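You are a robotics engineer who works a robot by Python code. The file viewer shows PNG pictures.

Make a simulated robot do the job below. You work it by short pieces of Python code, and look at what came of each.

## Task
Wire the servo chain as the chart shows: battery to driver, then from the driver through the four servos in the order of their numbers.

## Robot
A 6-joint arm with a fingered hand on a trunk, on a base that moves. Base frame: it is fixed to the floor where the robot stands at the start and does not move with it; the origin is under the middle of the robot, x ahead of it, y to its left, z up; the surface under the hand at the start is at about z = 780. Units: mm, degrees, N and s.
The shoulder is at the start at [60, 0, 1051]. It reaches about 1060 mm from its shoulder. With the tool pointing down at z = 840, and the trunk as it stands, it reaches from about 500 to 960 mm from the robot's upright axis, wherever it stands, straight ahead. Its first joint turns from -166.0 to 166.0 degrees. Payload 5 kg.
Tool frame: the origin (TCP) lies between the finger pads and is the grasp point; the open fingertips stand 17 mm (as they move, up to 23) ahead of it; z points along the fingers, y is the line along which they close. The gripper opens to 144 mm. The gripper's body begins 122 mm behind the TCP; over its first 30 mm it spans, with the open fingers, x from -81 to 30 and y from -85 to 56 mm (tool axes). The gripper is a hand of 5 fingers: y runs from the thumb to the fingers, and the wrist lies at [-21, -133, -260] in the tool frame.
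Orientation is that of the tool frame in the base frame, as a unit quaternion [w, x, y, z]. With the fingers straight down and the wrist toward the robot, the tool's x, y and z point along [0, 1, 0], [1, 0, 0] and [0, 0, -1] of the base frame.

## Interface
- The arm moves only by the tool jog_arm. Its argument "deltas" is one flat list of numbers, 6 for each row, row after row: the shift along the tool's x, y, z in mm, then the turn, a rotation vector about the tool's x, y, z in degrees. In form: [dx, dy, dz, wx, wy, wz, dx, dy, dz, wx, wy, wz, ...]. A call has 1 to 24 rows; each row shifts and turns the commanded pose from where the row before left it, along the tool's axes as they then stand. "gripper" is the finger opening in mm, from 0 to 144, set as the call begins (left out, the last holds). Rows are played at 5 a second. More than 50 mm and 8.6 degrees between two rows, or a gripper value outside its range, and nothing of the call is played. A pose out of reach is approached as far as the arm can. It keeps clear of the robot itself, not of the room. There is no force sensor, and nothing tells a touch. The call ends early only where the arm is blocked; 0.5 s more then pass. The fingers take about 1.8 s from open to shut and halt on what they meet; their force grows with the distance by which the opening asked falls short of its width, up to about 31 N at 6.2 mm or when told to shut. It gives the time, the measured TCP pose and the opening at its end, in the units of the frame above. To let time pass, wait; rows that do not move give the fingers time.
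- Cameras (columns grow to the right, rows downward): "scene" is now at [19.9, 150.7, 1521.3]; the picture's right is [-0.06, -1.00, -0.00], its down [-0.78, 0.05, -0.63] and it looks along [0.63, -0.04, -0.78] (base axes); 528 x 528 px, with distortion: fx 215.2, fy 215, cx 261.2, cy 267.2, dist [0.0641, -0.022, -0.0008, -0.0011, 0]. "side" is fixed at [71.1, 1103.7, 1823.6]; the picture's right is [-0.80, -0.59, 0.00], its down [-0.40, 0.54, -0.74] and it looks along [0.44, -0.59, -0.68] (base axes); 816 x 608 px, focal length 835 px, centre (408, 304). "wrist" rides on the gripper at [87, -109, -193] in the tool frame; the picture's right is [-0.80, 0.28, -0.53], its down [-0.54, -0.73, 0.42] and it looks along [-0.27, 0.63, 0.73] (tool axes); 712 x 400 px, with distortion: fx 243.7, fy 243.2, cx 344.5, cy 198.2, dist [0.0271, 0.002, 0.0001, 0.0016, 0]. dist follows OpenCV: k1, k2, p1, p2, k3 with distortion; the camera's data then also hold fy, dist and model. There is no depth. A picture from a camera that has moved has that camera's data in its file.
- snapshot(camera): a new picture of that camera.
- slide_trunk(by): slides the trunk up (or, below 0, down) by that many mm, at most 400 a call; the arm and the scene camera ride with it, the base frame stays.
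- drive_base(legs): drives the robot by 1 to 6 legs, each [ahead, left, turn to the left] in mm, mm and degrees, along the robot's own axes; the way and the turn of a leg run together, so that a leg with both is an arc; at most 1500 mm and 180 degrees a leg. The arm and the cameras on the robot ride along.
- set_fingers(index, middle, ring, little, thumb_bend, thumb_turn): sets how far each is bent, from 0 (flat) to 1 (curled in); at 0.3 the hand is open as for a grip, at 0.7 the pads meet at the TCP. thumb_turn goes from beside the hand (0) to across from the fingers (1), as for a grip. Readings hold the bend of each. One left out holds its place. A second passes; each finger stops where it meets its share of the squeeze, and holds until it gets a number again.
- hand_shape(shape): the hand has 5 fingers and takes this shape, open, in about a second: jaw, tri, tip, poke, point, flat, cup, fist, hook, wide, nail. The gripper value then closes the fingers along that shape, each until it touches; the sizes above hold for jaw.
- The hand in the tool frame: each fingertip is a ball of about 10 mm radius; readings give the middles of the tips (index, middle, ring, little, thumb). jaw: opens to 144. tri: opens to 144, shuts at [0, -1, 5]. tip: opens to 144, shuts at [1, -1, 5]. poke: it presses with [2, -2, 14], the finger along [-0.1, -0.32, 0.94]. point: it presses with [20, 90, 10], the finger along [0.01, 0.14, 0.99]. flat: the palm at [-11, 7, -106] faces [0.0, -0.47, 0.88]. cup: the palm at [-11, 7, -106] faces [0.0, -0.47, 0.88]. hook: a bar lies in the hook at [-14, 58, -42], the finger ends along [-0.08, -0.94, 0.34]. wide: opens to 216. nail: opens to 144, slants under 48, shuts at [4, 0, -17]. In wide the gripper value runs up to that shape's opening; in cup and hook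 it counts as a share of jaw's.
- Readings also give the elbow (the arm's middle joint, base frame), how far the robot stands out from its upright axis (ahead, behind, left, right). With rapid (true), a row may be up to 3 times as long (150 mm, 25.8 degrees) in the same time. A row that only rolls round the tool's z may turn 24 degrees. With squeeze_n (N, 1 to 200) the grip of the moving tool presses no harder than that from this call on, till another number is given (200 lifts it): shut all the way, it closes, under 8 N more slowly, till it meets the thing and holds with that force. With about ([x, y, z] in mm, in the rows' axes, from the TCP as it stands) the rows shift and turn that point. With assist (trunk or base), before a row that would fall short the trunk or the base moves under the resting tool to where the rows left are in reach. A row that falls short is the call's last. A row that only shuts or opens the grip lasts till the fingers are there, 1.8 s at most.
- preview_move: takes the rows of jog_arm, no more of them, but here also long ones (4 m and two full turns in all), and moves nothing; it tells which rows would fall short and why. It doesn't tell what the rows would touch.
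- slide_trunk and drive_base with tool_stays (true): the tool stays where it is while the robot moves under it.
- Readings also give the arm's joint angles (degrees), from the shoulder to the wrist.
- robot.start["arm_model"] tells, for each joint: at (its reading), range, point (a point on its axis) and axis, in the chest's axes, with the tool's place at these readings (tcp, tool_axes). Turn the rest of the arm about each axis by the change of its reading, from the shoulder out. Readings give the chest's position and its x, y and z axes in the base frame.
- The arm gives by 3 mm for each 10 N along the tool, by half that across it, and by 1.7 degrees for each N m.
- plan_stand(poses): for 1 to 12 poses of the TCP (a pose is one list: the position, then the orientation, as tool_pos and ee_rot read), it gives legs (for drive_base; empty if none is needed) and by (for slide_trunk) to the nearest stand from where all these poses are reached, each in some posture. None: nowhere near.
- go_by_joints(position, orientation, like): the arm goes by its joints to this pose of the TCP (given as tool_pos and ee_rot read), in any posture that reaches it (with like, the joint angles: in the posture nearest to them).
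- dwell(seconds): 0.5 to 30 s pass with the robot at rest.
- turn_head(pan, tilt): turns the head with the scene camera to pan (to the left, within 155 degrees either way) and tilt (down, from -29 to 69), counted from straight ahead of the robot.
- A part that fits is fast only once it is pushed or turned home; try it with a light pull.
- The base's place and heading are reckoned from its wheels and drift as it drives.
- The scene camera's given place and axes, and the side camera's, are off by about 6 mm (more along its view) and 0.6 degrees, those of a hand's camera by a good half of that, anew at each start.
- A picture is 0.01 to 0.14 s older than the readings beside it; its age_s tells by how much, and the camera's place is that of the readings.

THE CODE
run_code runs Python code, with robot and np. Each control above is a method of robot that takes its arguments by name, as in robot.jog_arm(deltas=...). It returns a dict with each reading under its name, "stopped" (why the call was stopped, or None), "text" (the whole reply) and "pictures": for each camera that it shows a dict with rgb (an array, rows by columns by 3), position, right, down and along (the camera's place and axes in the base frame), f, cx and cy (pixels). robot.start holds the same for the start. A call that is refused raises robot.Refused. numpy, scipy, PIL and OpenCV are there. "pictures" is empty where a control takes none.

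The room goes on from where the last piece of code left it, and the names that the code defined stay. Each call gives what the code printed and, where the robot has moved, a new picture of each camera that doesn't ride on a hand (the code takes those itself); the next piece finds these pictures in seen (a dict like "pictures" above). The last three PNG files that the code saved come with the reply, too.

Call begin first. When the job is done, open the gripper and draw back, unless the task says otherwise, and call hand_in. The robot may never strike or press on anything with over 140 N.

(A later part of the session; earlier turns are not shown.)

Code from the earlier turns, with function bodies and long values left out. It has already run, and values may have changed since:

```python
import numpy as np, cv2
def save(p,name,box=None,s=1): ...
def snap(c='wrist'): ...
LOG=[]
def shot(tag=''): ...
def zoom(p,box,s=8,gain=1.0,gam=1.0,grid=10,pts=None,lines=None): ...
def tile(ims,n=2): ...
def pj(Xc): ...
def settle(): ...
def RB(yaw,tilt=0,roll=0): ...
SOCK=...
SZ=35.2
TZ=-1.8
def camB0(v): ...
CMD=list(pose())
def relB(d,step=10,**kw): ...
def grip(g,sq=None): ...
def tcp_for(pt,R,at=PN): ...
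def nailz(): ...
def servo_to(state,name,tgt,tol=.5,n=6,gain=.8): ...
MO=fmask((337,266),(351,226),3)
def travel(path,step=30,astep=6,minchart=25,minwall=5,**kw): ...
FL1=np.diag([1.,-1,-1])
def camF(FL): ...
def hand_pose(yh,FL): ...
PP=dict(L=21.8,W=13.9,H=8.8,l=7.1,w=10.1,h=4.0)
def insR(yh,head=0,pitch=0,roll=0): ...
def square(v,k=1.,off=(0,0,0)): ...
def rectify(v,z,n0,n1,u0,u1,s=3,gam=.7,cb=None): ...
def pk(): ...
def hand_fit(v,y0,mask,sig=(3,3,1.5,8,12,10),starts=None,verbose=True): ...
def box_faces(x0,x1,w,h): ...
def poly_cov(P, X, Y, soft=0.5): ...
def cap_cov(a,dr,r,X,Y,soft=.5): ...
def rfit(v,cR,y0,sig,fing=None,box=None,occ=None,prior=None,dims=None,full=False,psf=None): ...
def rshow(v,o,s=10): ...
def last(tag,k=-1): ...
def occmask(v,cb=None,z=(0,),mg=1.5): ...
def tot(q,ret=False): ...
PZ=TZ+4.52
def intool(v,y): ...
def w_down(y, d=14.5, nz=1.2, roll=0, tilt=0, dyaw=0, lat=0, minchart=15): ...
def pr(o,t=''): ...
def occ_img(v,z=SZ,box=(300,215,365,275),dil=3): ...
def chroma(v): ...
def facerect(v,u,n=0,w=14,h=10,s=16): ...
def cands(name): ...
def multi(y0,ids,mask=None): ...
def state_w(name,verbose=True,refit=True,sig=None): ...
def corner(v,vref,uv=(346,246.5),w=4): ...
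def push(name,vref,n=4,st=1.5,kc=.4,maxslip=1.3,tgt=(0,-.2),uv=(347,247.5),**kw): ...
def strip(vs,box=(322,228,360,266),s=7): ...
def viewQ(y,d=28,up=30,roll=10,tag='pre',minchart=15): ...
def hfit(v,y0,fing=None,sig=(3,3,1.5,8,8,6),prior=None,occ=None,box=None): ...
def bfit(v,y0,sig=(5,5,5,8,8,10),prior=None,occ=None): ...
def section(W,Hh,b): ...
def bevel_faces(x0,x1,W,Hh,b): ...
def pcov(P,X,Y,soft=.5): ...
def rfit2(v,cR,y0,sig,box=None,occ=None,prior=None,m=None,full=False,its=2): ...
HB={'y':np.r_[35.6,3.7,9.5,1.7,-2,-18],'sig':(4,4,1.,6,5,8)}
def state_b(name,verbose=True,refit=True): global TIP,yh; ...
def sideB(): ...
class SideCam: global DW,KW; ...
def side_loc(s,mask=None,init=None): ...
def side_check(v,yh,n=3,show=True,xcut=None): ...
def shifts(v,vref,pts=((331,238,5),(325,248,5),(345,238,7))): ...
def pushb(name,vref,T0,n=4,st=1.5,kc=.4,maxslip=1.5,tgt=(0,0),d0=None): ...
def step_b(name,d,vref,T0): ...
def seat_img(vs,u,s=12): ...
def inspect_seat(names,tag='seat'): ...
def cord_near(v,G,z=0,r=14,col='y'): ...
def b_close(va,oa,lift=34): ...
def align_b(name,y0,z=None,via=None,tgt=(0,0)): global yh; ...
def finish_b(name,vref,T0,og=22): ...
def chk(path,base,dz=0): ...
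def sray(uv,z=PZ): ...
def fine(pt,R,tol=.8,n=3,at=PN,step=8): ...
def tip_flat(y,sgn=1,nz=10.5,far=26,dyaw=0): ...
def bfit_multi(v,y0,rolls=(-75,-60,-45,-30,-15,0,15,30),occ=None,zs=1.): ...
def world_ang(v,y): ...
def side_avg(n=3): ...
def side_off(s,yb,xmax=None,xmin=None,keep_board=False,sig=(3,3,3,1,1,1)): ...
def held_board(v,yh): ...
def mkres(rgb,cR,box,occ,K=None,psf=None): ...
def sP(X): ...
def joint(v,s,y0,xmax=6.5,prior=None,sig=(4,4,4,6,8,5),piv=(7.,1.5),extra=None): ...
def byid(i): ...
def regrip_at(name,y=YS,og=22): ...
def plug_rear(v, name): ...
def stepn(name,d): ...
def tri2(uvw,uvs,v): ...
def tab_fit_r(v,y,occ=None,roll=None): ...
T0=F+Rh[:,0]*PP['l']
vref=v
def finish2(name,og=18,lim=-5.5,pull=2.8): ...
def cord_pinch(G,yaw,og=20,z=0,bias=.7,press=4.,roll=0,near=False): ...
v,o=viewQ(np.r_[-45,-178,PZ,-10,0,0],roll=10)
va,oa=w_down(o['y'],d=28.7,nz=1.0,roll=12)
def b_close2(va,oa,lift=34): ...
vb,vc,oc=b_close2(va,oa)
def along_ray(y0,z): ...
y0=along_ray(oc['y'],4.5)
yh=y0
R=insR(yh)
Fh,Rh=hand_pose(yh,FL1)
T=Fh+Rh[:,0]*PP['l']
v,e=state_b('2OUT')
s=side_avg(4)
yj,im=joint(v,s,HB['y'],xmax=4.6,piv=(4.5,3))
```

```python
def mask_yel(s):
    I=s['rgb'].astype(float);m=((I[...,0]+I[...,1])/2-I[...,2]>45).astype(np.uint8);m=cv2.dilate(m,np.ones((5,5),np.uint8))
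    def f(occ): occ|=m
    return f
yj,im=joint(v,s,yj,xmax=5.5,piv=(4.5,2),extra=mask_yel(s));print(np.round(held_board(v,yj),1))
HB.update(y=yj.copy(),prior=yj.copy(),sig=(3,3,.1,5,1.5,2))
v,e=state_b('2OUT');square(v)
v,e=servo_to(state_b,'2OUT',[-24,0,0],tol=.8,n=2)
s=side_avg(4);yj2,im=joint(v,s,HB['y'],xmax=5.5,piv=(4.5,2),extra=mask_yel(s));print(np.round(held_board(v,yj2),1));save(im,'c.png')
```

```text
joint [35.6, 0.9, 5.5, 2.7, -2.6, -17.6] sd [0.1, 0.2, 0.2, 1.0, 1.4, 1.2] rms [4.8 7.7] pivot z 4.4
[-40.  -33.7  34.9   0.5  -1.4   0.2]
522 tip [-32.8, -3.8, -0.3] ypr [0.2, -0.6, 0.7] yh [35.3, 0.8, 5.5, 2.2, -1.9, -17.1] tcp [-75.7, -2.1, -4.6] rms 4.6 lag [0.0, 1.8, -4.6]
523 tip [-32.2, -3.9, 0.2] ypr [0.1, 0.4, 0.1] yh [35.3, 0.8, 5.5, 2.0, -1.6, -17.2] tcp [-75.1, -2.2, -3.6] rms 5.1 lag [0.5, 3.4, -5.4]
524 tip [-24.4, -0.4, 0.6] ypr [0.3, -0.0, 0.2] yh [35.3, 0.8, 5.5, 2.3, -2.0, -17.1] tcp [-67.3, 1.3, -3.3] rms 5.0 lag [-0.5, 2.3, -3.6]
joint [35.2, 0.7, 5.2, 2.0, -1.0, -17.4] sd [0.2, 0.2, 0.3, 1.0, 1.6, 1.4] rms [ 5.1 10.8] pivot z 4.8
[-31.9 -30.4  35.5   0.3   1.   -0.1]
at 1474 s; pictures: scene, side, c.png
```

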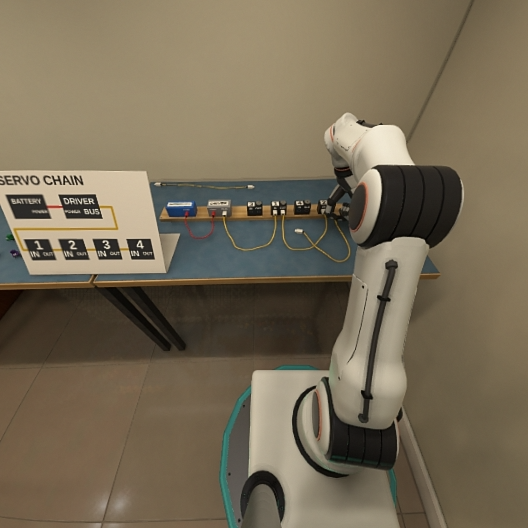

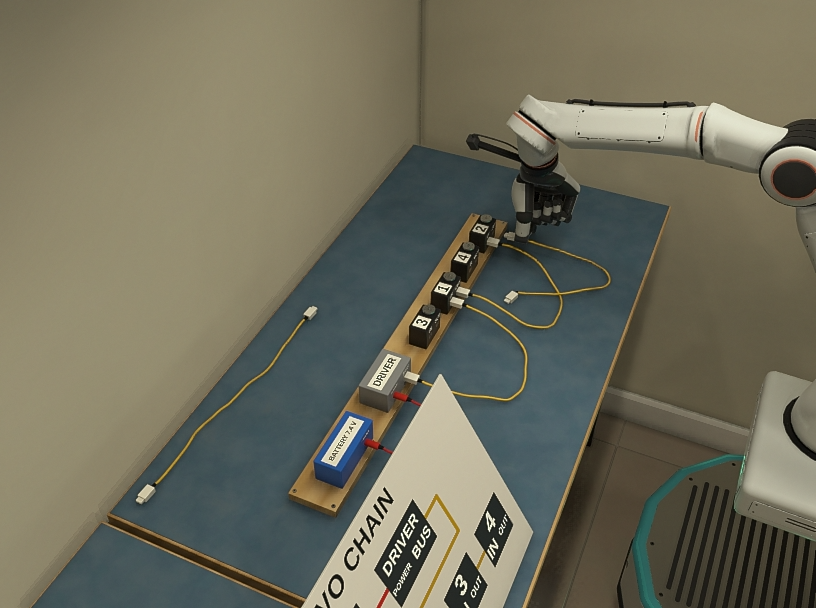

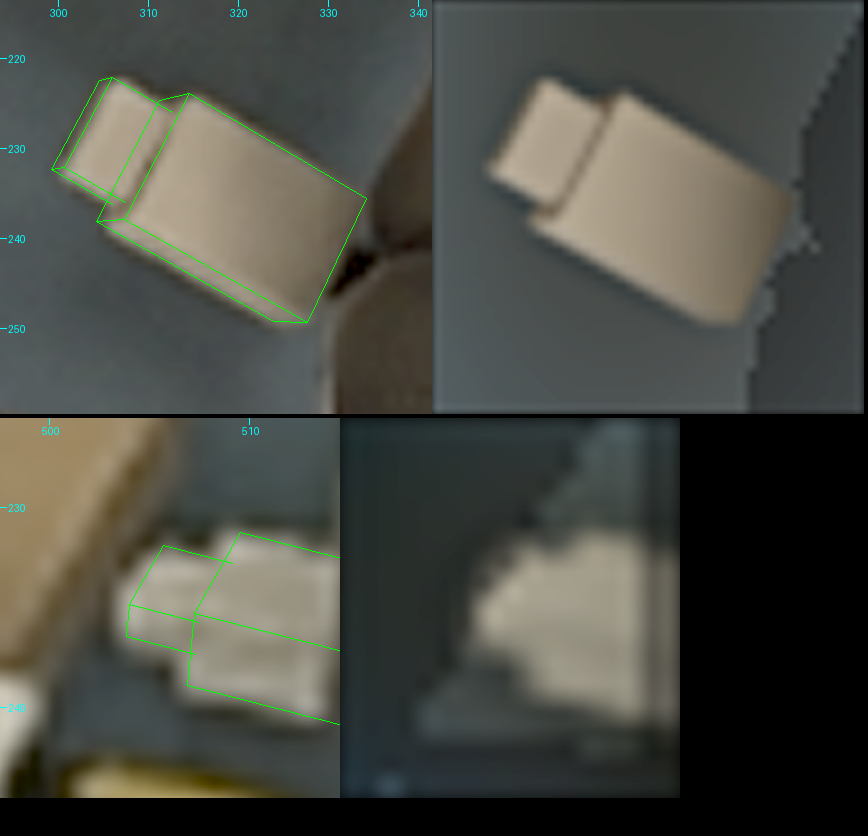

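```python
def enter(name,tz=0.1):
    global vref,T0
    HB['prior']=HB['y'].copy();HB['sig']=(3,3,.1,5,1,2)
    v,e=servo_to(state_b,name,[-8,0,tz],tol=.7,n=2)
    v,e=servo_to(state_b,name,[-2.2,0,tz],tol=.4,gain=.65,n=6)
    F,Rh=hand_pose(v['o']['y'],FL1);T0=F+Rh[:,0]*PP['l'];vref=v
    vs=pushb(name,vref,T0,7,tgt=(0,tz))
    return tile([zoom(x,(260,190,360,280),5,gam=.6) for x in [vref]+vs[-5:]],3)
HB['y']=(yj+yj2)/2
save(enter('2OUT'),'b.png')
```

```text
525 tip [-24.5, -0.4, 0.4] ypr [0.2, 0.4, 0.5] yh [35.3, 0.7, 5.4, 2.1, -1.6, -16.8] tcp [-67.4, 1.3, -3.3] rms 5.3 lag [-0.6, 2.3, -3.6]
526 tip [-8.8, 0.7, 0.3] ypr [0.1, 0.6, 0.9] yh [35.1, 0.7, 5.4, 2.0, -1.4, -16.4] tcp [-51.5, 2.4, -3.4] rms 15.9 lag [-1.1, 2.4, -2.8]
Traceback (most recent call last):
  File "code221", line 10, in <module>
    save(enter('2OUT'),'b.png')
         ~~~~~^^^^^^^^
  File "code221", line 4, in enter
    v,e=servo_to(state_b,name,[-8,0,tz],tol=.7,n=2)
        ~~~~~~~~^^^^^^^^^^^^^^^^^^^^^^^^^^^^^^^^^^^
  File "code55", line 4, in servo_to
    v,e=state(name,refit=False);d=np.array(tgt,float)-e
        ~~~~~^^^^^^^^^^^^^^^^^^
  File "code142", line 9, in state_b
    if o['rms']>13:raise RuntimeError('bad fit')
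                   ^^^^^^^^^^^^^^^^^^^^^^^^^^^^^
RuntimeError: bad fit
at 1476 s; pictures: scene, side
```

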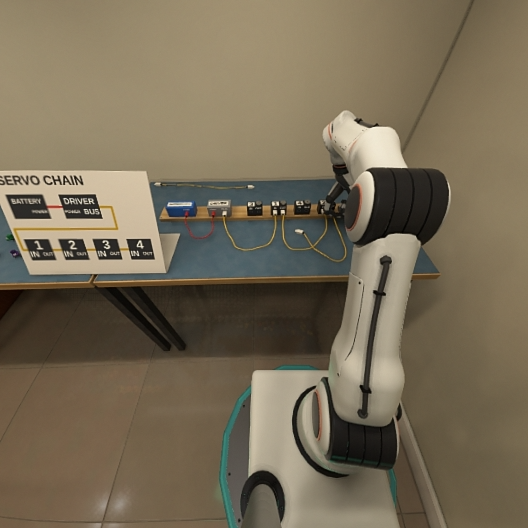

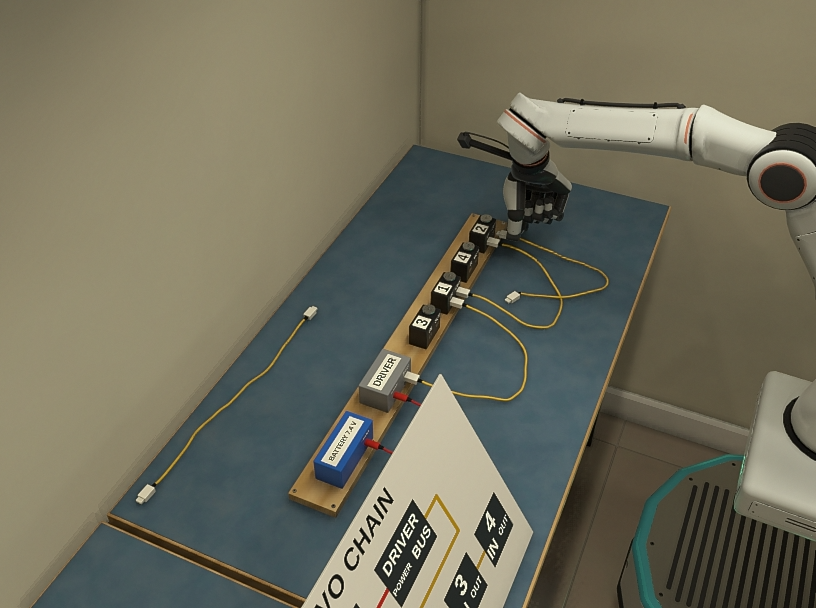

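```python
v=LOG[-1]; save(np.hstack([zoom(v,(270,195,360,285),8,gam=.6)]),'b.png')
```

```text
at 1476 s; pictures: b.png
```

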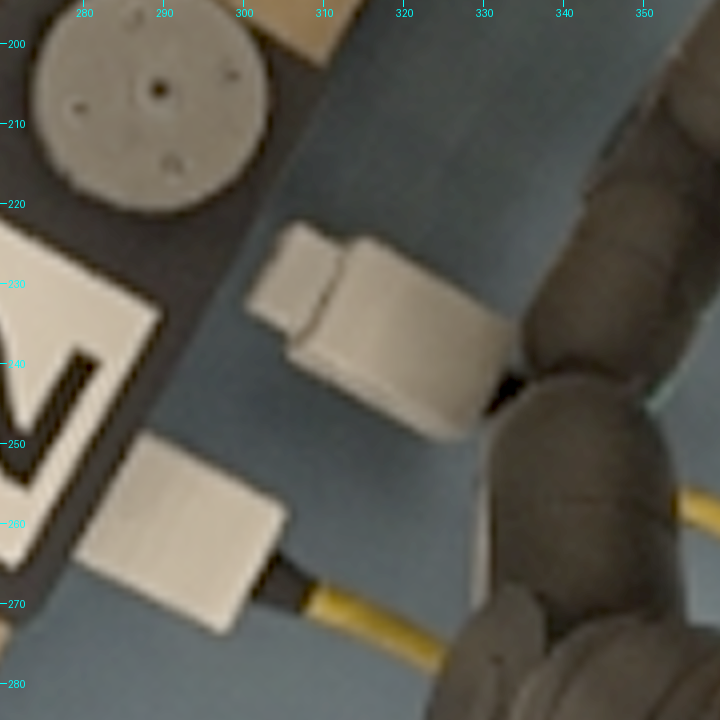

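```python
SEATED=['BAT','DPOW','BUS','1IN','1OUT','2IN']
_occ=occ_img
def occ_img(v,z=SZ,box=(300,215,365,275),dil=3):
    m=_occ(v,z,box,dil);c,R=v['cb'];m2=np.zeros_like(m)
    for nm in SEATED:
        X=(np.array([[n,SOCK[nm]+a,SZ+b] for n in(-.5,-30) for a in(-7,7) for b in(-4.5,4.5)])-c)@R
        if X[:,2].min()>60 and (abs(X[:,:2]/X[:,2:])<1).all():cv2.fillConvexPoly(m2,cv2.convexHull(pj(X).round().astype(np.int32)),1)
    return m|cv2.dilate(m2,np.ones((7,7),np.uint8))
save(enter('2OUT'),'b.png')
```

```text
527 tip [-8.9, 0.7, 0.3] ypr [-0.0, 0.9, 0.5] yh [35.1, 0.7, 5.4, 1.7, -1.1, -16.8] tcp [-51.5, 2.4, -3.4] rms 5.0 lag [-1.2, 2.4, -2.8]
528 tip [-8.9, 0.7, 0.3] ypr [-0.0, 0.9, 0.4] yh [35.1, 0.7, 5.4, 1.7, -1.1, -16.8] tcp [-51.5, 2.4, -3.4] rms 5.1 lag [-1.2, 2.4, -2.8]
529 tip [-1.9, 0.6, 1.0] ypr [0.4, 0.8, 0.4] yh [35.3, 1.0, 5.4, 2.2, -1.1, -16.9] tcp [-44.7, 2.1, -2.7] rms 6.5 lag [-0.8, 3.6, -3.3]
530 tip [-2.3, -0.1, 0.5] ypr [0.8, 0.6, 0.1] yh [35.0, 1.1, 5.4, 2.7, -1.2, -17.3] tcp [-44.9, 1.1, -3.4] rms 6.7 lag [-1.3, 2.9, -1.6]
531 rigid tip [-1.7  0.9  0.6] shift [[0.1, -0.2], [0.2, -0.4], [0.0, -0.1]] slip -0.0 depth -1.6 lag [-2.3  4.7 -1.9]
532 rigid tip [-0.2 -0.1  0.6] shift [[-0.1, -0.0], [0.0, 0.1], [-0.4, -0.1]] slip -0.0 depth -0.2 lag [-2.4  2.8 -2.5]
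533 rigid tip [ 0.5 -0.1 -0.4] shift [[0.2, 0.1], [0.3, 0.2], [-0.4, 0.1]] slip 0.3 depth 0.3 lag [-1.3  2.8 -2.5]
534 rigid tip [ 1.2 -0.  -0.4] shift [[0.4, 0.4], [0.5, 0.3], [-0.5, 0.3]] slip 0.5 depth 0.7 lag [-3.3  2.4 -2.2]
535 rigid tip [ 3.1 -0.3  0.2] shift [[0.5, 0.6], [0.9, 0.8], [-0.5, 0.3]] slip 0.9 depth 2.3 lag [-1.8  4.  -2.8]
536 rigid tip [ 4.2 -0.6 -0.3] shift [[0.7, 1.0], [1.1, 1.1], [-0.4, 0.3]] slip 1.2 depth 3.0 lag [-2.4  3.2 -3.3]
537 rigid tip [ 5.8 -0.7 -0.2] shift [[0.4, 0.6], [0.6, 0.9], [-0.4, 0.4]] slip 0.7 depth 5.0 lag [-2.3  3.5 -3.4]
at 1487 s; pictures: scene, side, b.png
```

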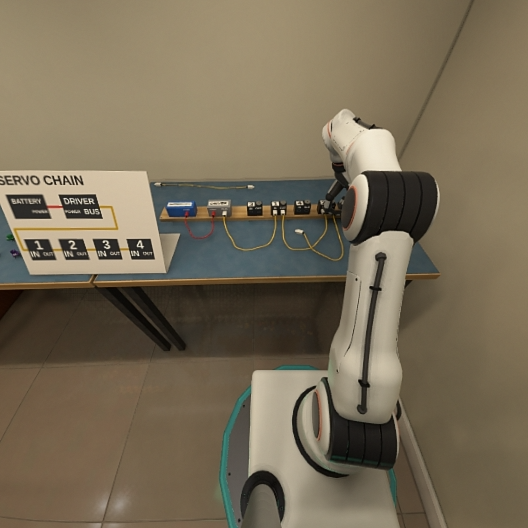

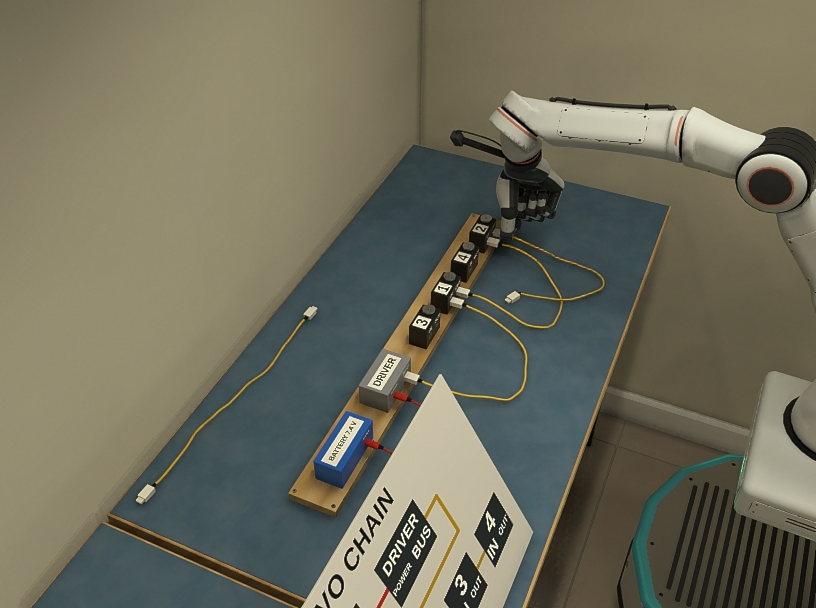

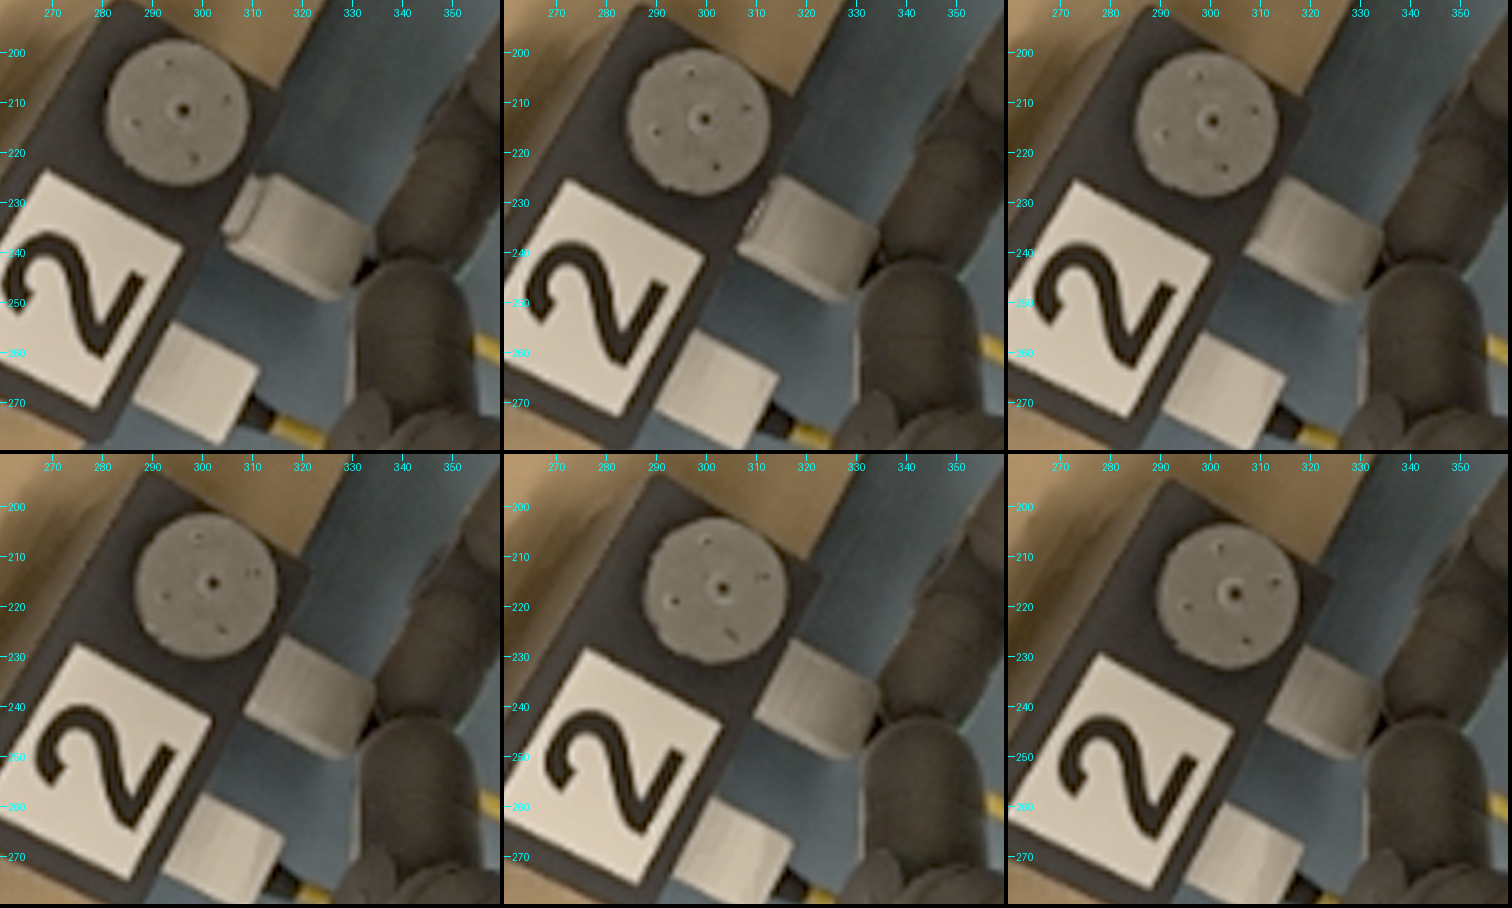

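```python
vs=finish2('2OUT',og=16,pull=3.3);SEATED.append('2OUT')
v=inspect_seat(['2OUT','2IN']);print([round(plug_rear(v,n),1) for n in ('2OUT','2IN')])
save(np.hstack([seat_img([v],SOCK[n],12) for n in ('2IN','2OUT')]),'b.png');save(rectify(v,2,-260,80,-120,330,2.5),'c.png')
```

```text
538 tcp [-35.5   0.6  -4.4] rear -23.7 lag [-4.   2.1 -4. ]
539 tcp [-34.7   0.6  -4.5] rear -23.6 lag [-3.5  3.  -4.6]
540 tcp [-33.9   0.5  -3.8] rear -23.5 lag [-3.8  3.5 -2.7]
541 tcp [-33.6   0.5  -3.9] rear -23.4 lag [-5.1  3.4 -2.9]
542 tcp [-33.2   0.8  -4.1] rear -23.2 lag [-6.3  3.1 -1.7]
543 tcp [-33.3   0.6  -4.1] rear -23.3 lag [-4.2  3.  -1.8]
544 tcp [-33.6   0.7  -4.3] rear -23.3 lag [-2.4  3.1 -2. ]
545 tcp [-34.1   0.8  -4.6] rear -23.2 lag [-3.1  2.2 -4.3]
546 tcp [-34.7   0.9  -4.8] rear -23.2 lag [-1.6  4.9 -4. ]
547 tcp [-35.    1.   -4.8] rear -23.2 lag [-0.5  5.  -4. ]
548 tcp [-36.    1.2  -4.8] rear -23.4 lag [-0.5  2.9 -3.7]
549 tcp [-38.5   1.6  -4.6] rear -23.3 lag [-2.   3.1 -4.1]
550 tcp [-36.9   1.7  -4.8] rear -23.4 lag [-0.8  4.  -3.7]
551 tcp [-36.6   1.2  -4.6] rear -23.3 lag [-3.6  2.6 -4. ]
552 tcp [-34.6   0.9  -5. ] rear -23.1 lag [-4.   2.8 -4. ]
553 tcp [-33.7   0.6  -4.8] rear -22.9 lag [-4.6  2.4 -4.3]
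554 tcp [-33.1   0.7  -4.6] rear -19.6 lag [-5.2  3.  -3.7]
rear -23.300000000000104
at [ 34.81 -71.95  94.07] lag [-0.19  3.05 -5.93] q [ 17.   38.7  52.4  -8.3  76.6 -51.4]
loc 678 med 0.33 [0.55, -0.46, -0.12, -0.07, 0.13, 0.08] tcp [34.61, -72.84, 94.03]
[np.float64(-22.4), np.float64(-22.5)]
at 1515 s; pictures: scene, side, b.png, c.png
```

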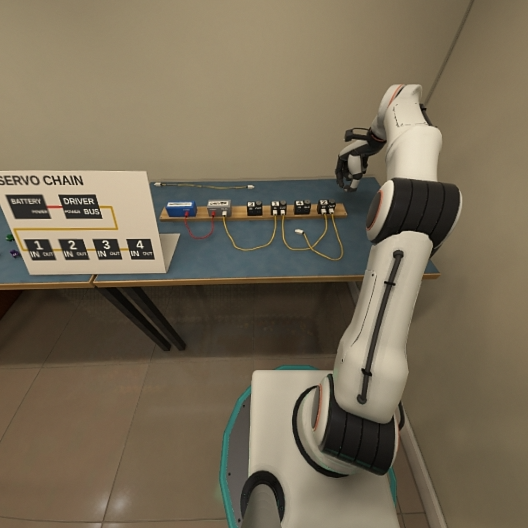

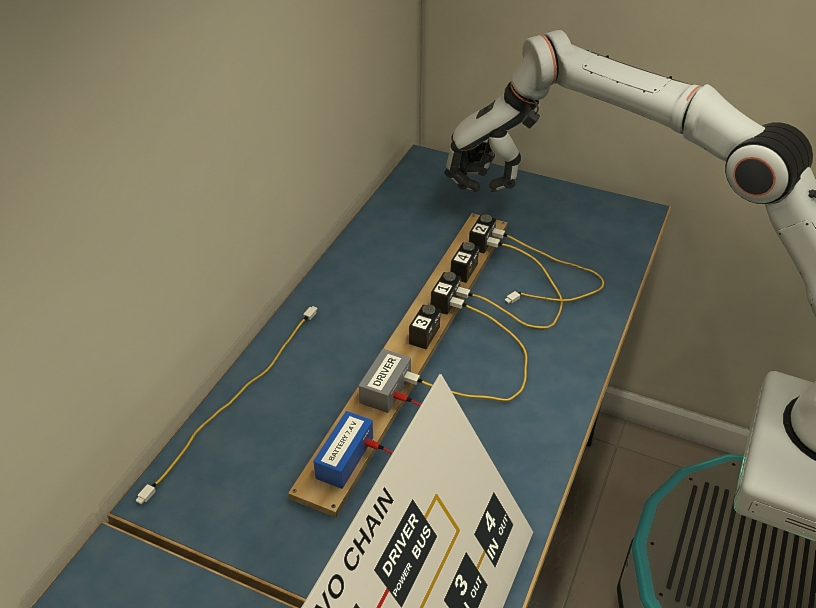

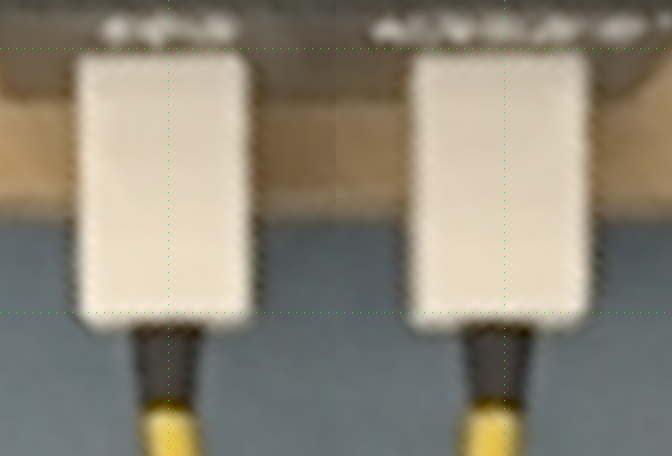

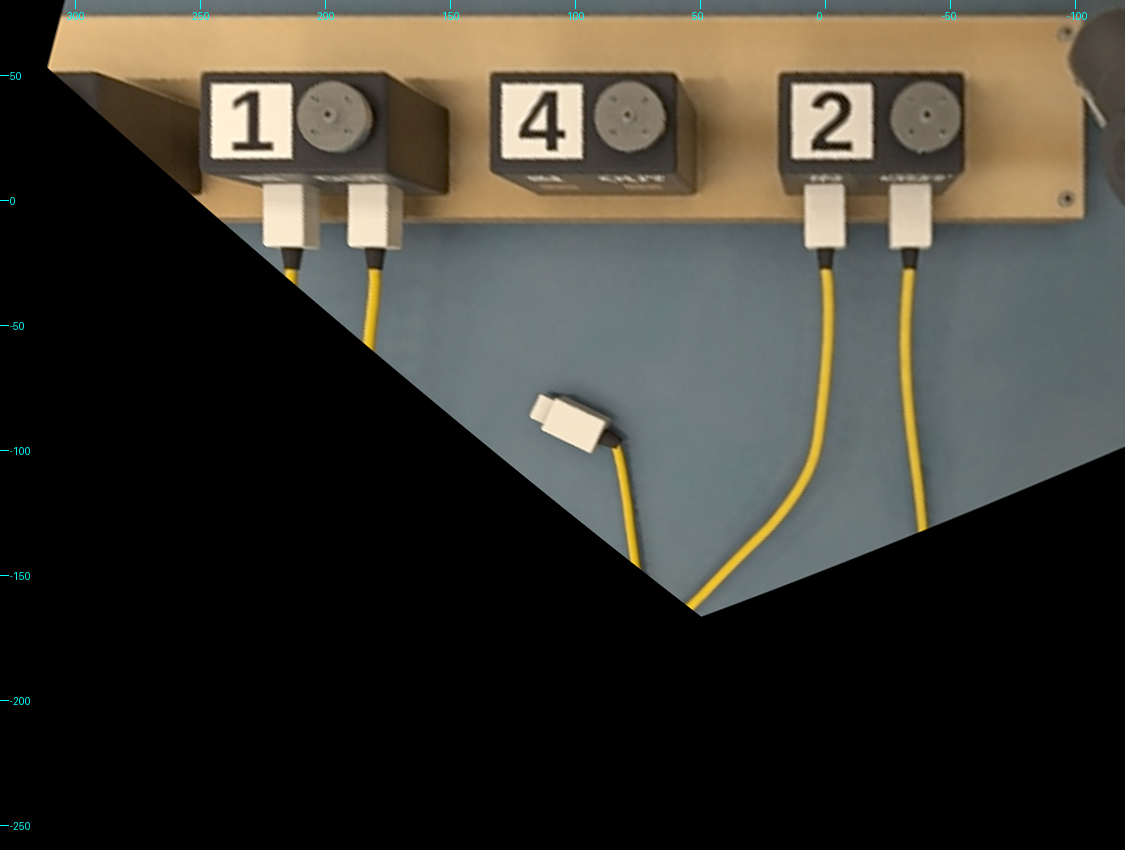

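```python
travel([((-60,-20,110),RB(-45,0,5)),((-130,70,90),RB(-80,0,0))],step=20)
save(cord_pinch([-143,75],-80,press=3.),'b.png')
R=CMD[1];R2=RB(-38,0,0)
travel([(tcp_for((-140,80,50),R),R),(tcp_for((-138,100,92),R),R)],step=6,astep=2)
v=shot('lift');save(v,'c.png',s=1.5)
```

```text
at [-134.25   71.93   88.07] lag [-4.25  1.93 -1.93] q [-12.4  11.   96.2 -65.3  91.7  73.4]
at [-148.21   76.4     6.37] lag [-1.65  2.53 -1.63] q [-13.1  12.9 105.6 -63.3  81.   85.5]
cord [-143.23   76.2     0.  ] 10.747998902577905 48
cord [-143.23   76.19    0.  ] 8.095468188324105 24
down [-142.7    77.07    0.4 ] [-0.15  1.8   3.64]
1.3 [-142.49   76.4    11.97]
at [-143.8    99.19   82.27] lag [-2.29  0.36 -3.71] q [-15.6  10.2  98.  -65.6  92.5  76.1]
at 1539 s; pictures: scene, side, b.png, c.png
```

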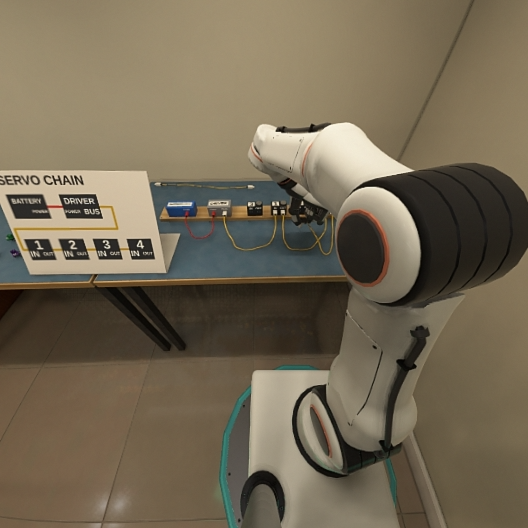

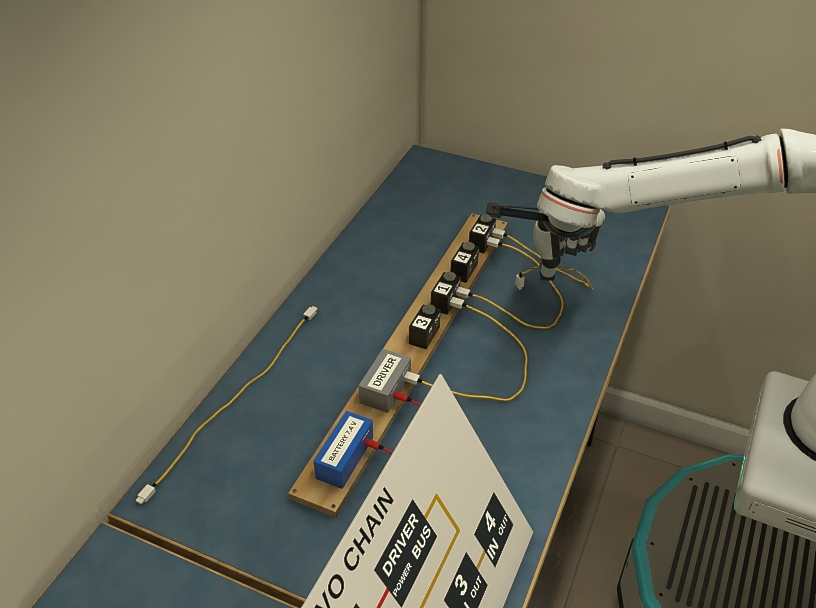

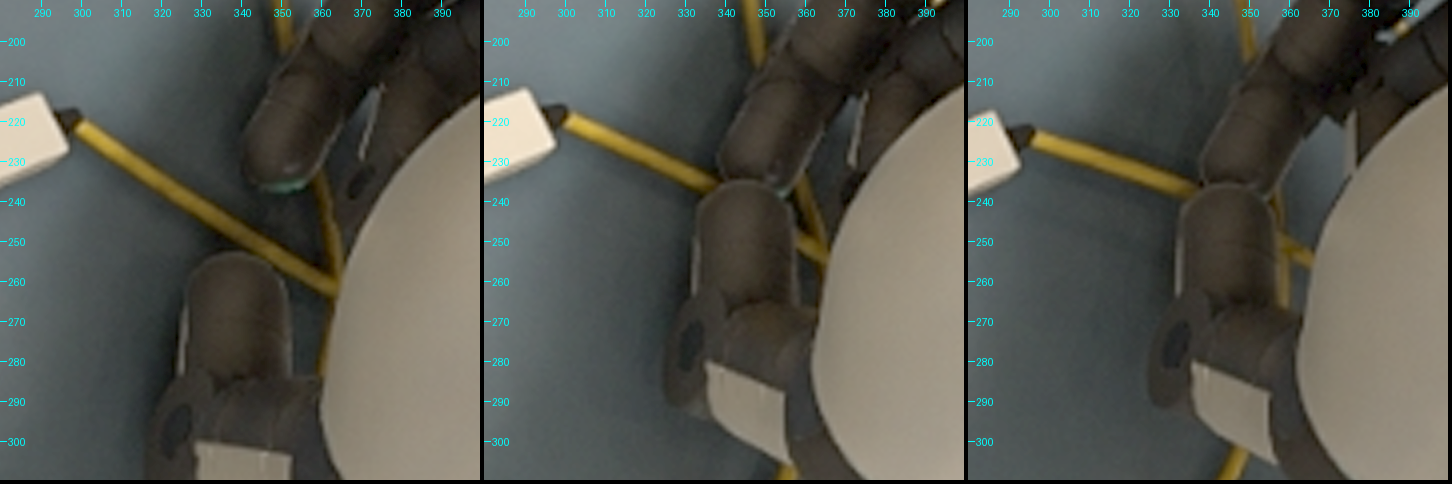

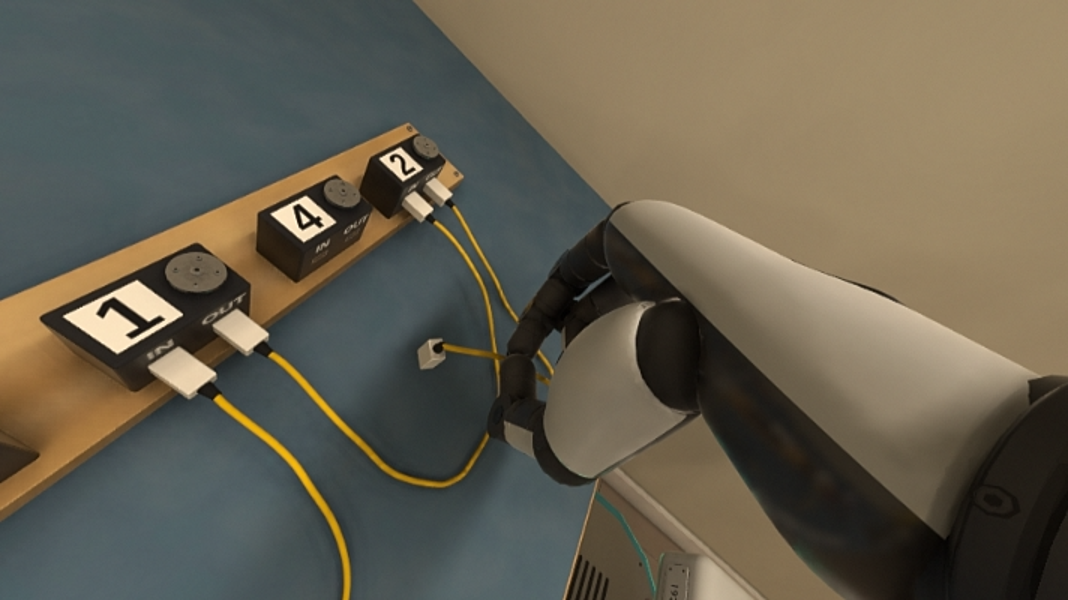

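```python
R1=RB(-55,0,0)
travel([(tcp_for((-135,190,95),R1),R1),(tcp_for((-112,272,88),R2),R2)],step=7,astep=2);robot.dwell(seconds=1)
v=shot('lift');s=snap('side');save(v,'c.png',s=1.5);save(zoom(s,(410,220,610,420),4.5,grid=20),'b.png')
```

```text
at [-115.77  269.49   79.27] lag [-1.89  0.71 -2.73] q [-28.9   9.9  98.6 -58.1  71.2  61.5]
at 1547 s; pictures: scene, side, c.png, b.png
```

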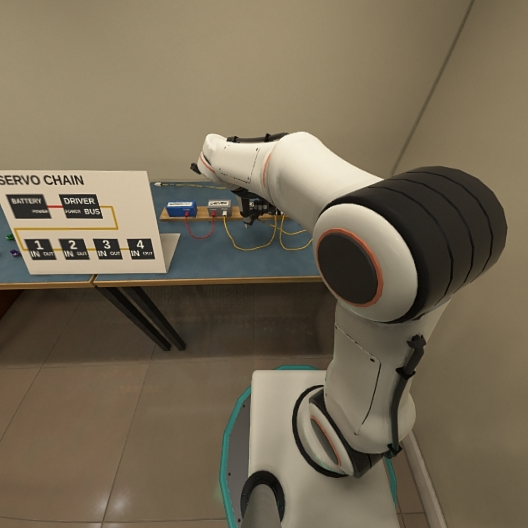

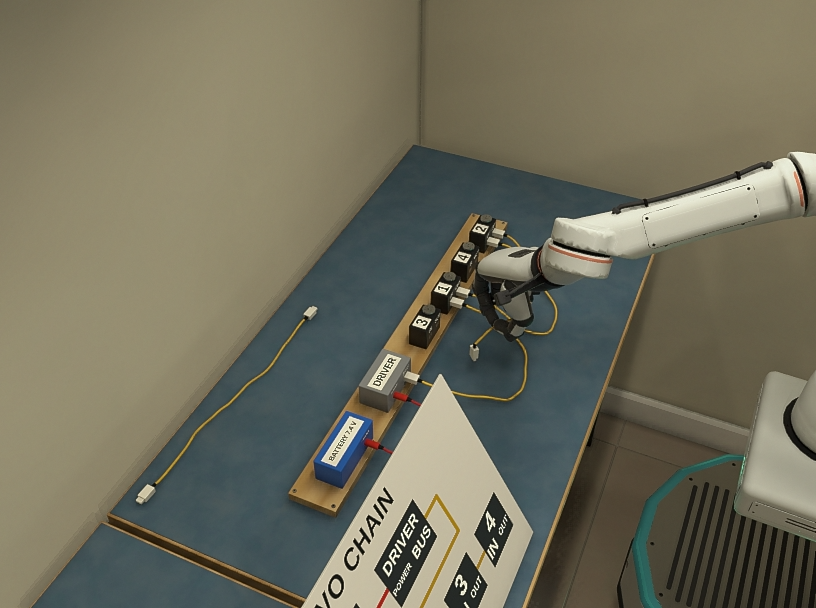

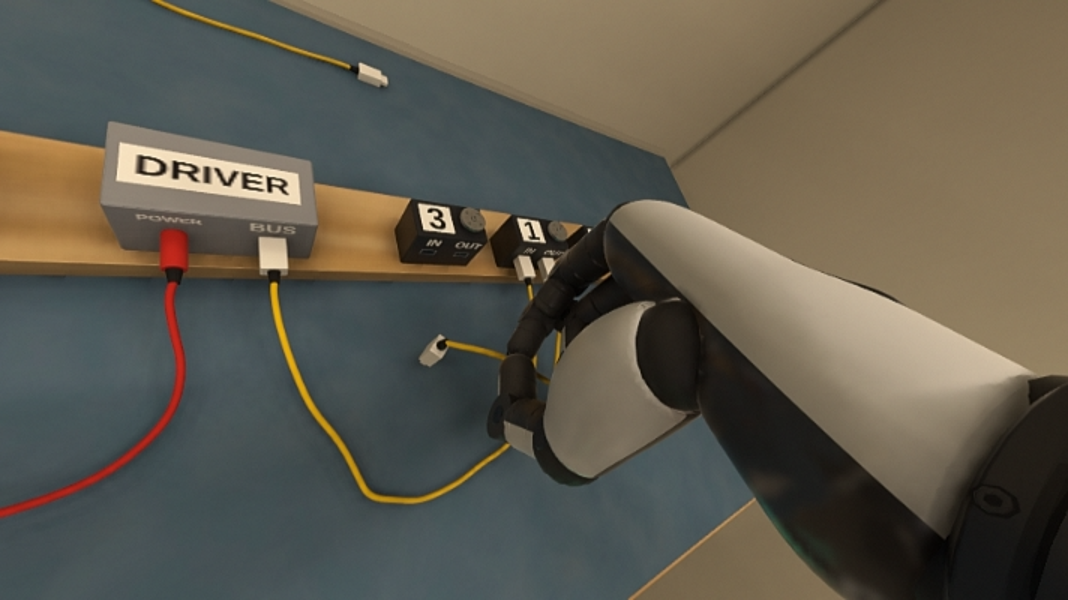

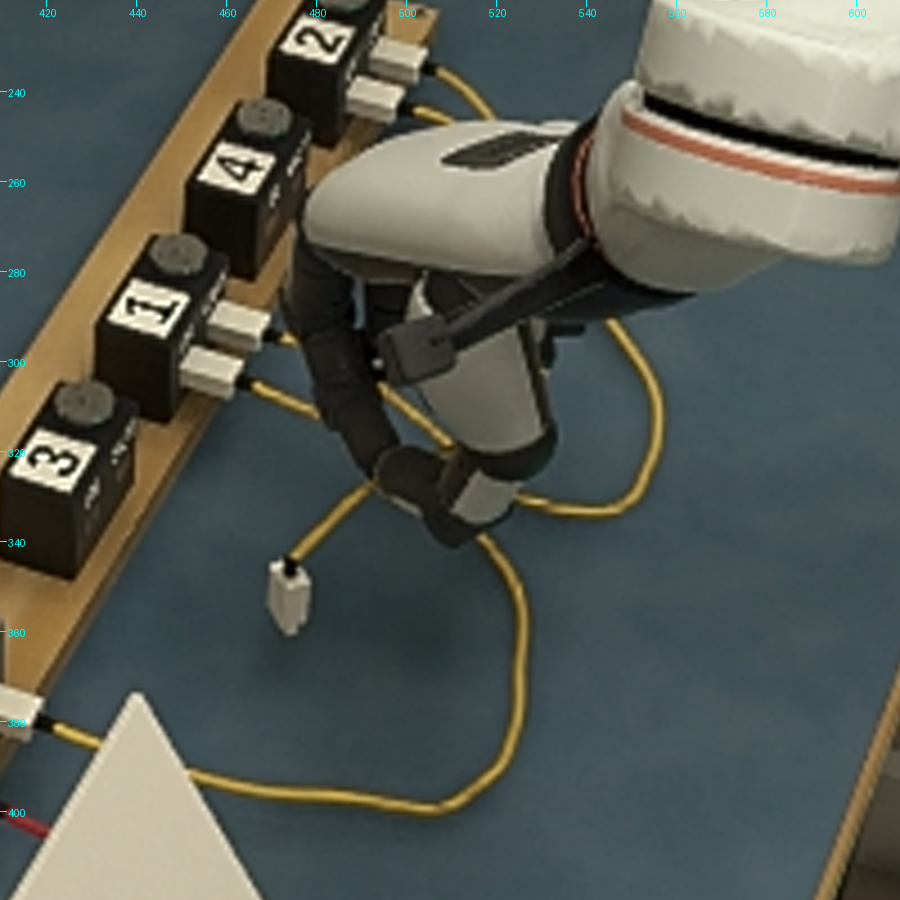

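```python
b,err=tri2((294.5,229.5),(474,345.5),v);p0=nailz();print(b,err,p0)
drop=p0[2]-(b[2]-32);zt=drop+TZ;print(zt)
st=np.r_[p0[0]+4,p0[1]+4,zt+5];R=R2
travel([(tcp_for(st,R),R)],step=5);s0=snap('side')
d=np.array([-.62,-.78,0]);path=[]
for f,zz in [(4,zt-1),(14,zt-6),(26,zt-17),(36,zt-30),(44,9)]:
    p=st+d*f;p[2]=max(zz,9);path.append((tcp_for(p,R),R))
travel(path,step=4);print(nailz());v=shot('lay');save(v,'c.png',s=1.5)
```

```text
[-85.1 300.5  59.8] 0.0 [-113.86  272.71   85.26]
55.66111490025165
at [-114.68  275.7    51.37] lag [-2.94  2.21 -3.29] q [-29.3  11.5 100.6 -58.5  68.   65.6]
at [-141.45  238.67    0.37] lag [-2.43 -0.5  -2.63] q [-26.9   8.5 112.1 -59.5  58.6  73.6]
[-139.55  241.89    6.36]
at 1554 s; pictures: scene, side, c.png
```

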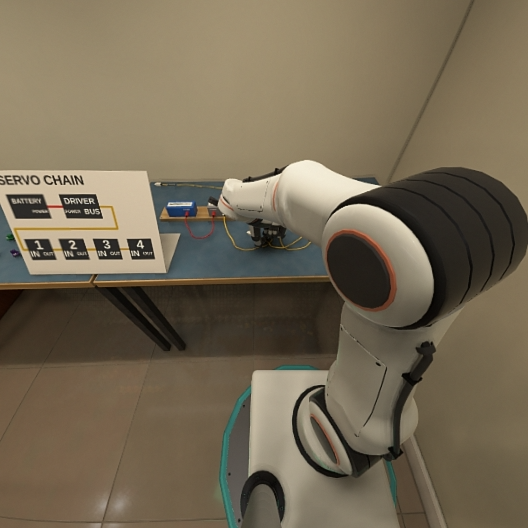

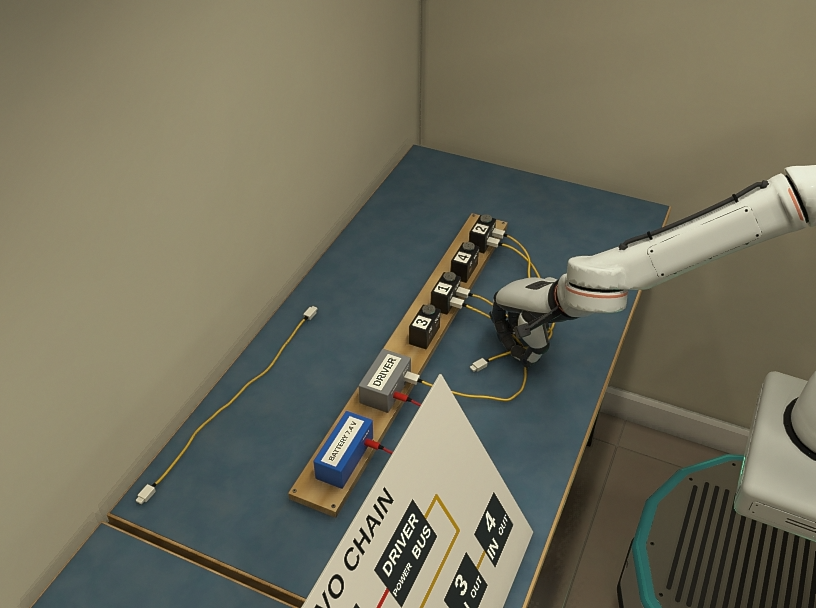

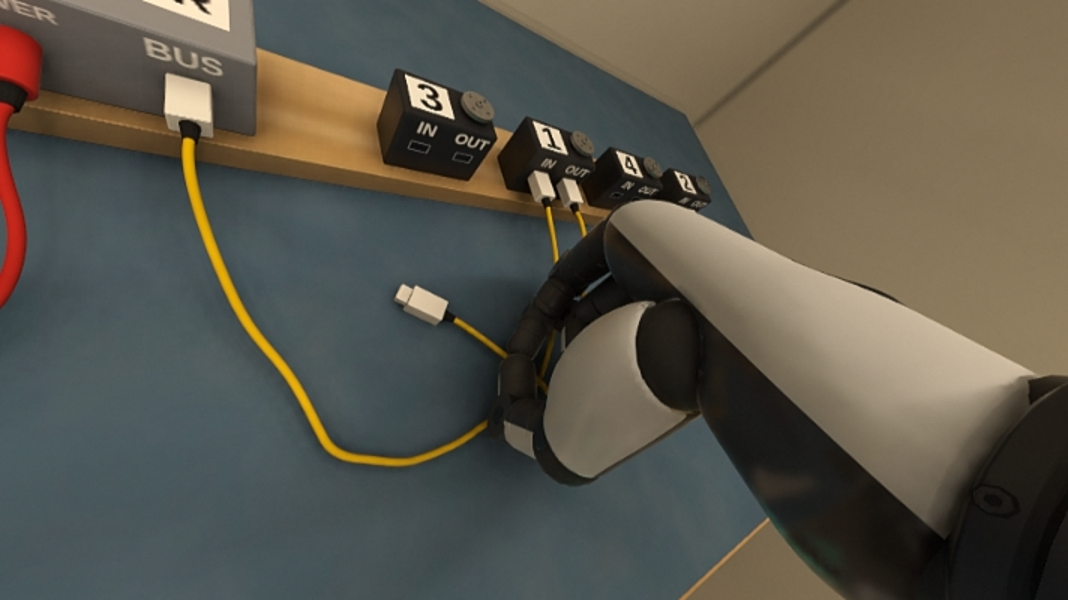

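```python
grip(20,8);relB([0,0,30],step=6);settle();grip(24,8)
v,o=viewQ(np.r_[-90,298,PZ,56,0,0],roll=10)
for r0 in (0,-30):
    o2=rfit(v,camB0(v),np.r_[o['y'][:2],PZ+2*abs(r0)/30,o['y'][3],0,r0],[4,4,1.5,8,4,30],occ=MO,full=True);print(r0,np.round(o2['y'],1),o2['rms'])
save(zoom(v,(260,190,380,310),7,gam=.6),'b.png')
```

```text
at [-113.81  268.64   19.17] lag [-2.27  1.58 -4.84] q [-23.5  14.4  98.7 -44.7  63.5  52.3]
 roll 0 inl 77 of 98 med 0.11 [-87.83 293.22   2.71  65.14  -0.25  -0.3 ]
 roll 90 inl 43 of 62 med 0.28 [-86.43 294.63   5.15  63.9   -0.11  91.29]
[-87.79 293.39   2.72  64.9    0.01  -0.01] rms 8.1
0 [-87.6 292.9   1.5  64.3   2.   -1.2] 8.016931213622954
-30 [-87.7 294.2   4.8  66.6   0.6 -22.2] 11.50374964473677
at 1560 s; pictures: scene, side, b.png
```

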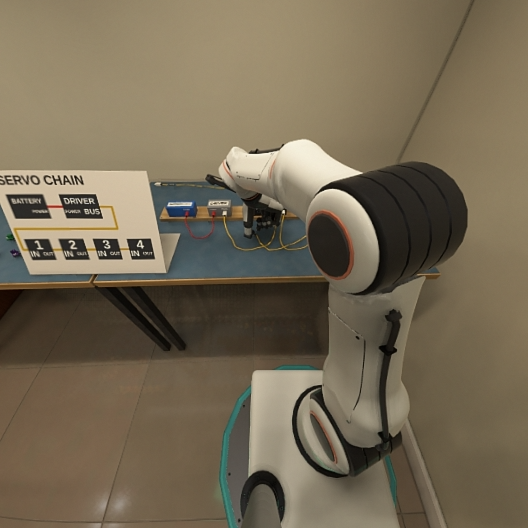

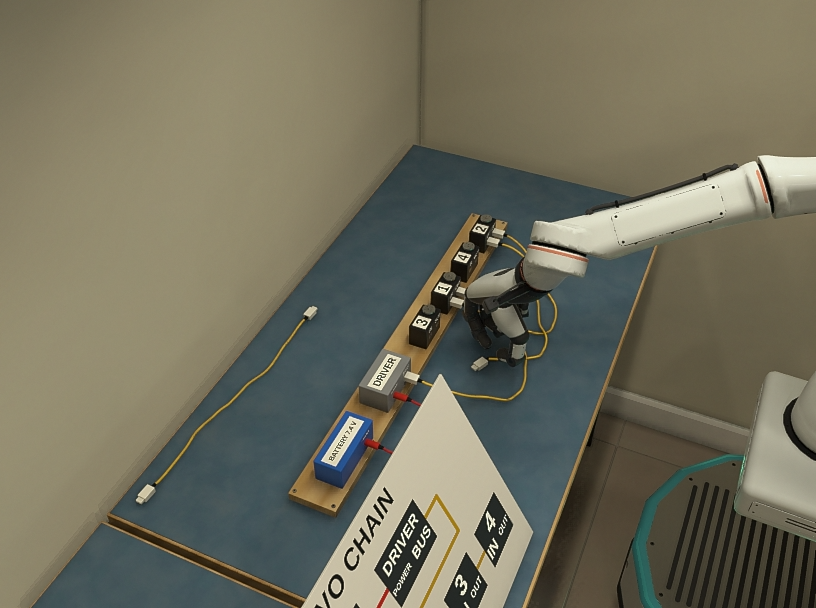

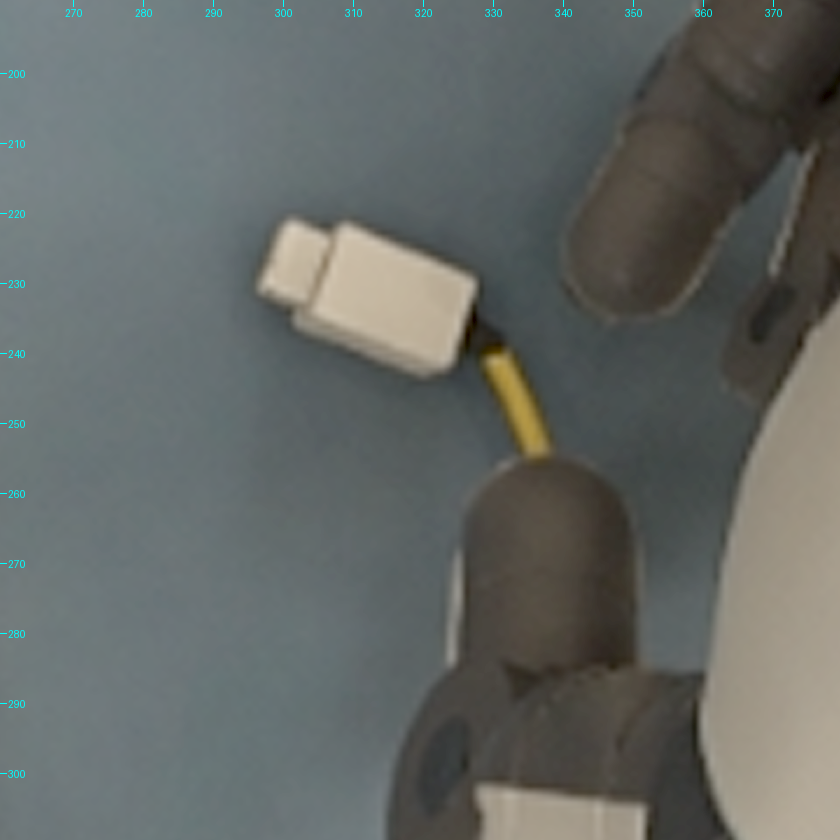

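```python
grip(28,8)
va,oa=w_down(o['y'],d=28.3,nz=1.3,roll=8)
save(zoom(va,(270,190,390,310),7,gam=.6),'b.png')
```

```text
at [-103.25  265.44    7.97] lag [-1.58  0.89 -4.02] q [-22.2  14.2 101.1 -42.5  55.   46.8]
nail [-99.99 268.32   2.81] lag [-0.95  0.5   2.16] plug [-87.04 293.42   2.72  65.38] rms 6.2 in tool [32.01  0.45  6.29  0.83  0.5  -7.04]
at 1571 s; pictures: scene, side, b.png
```

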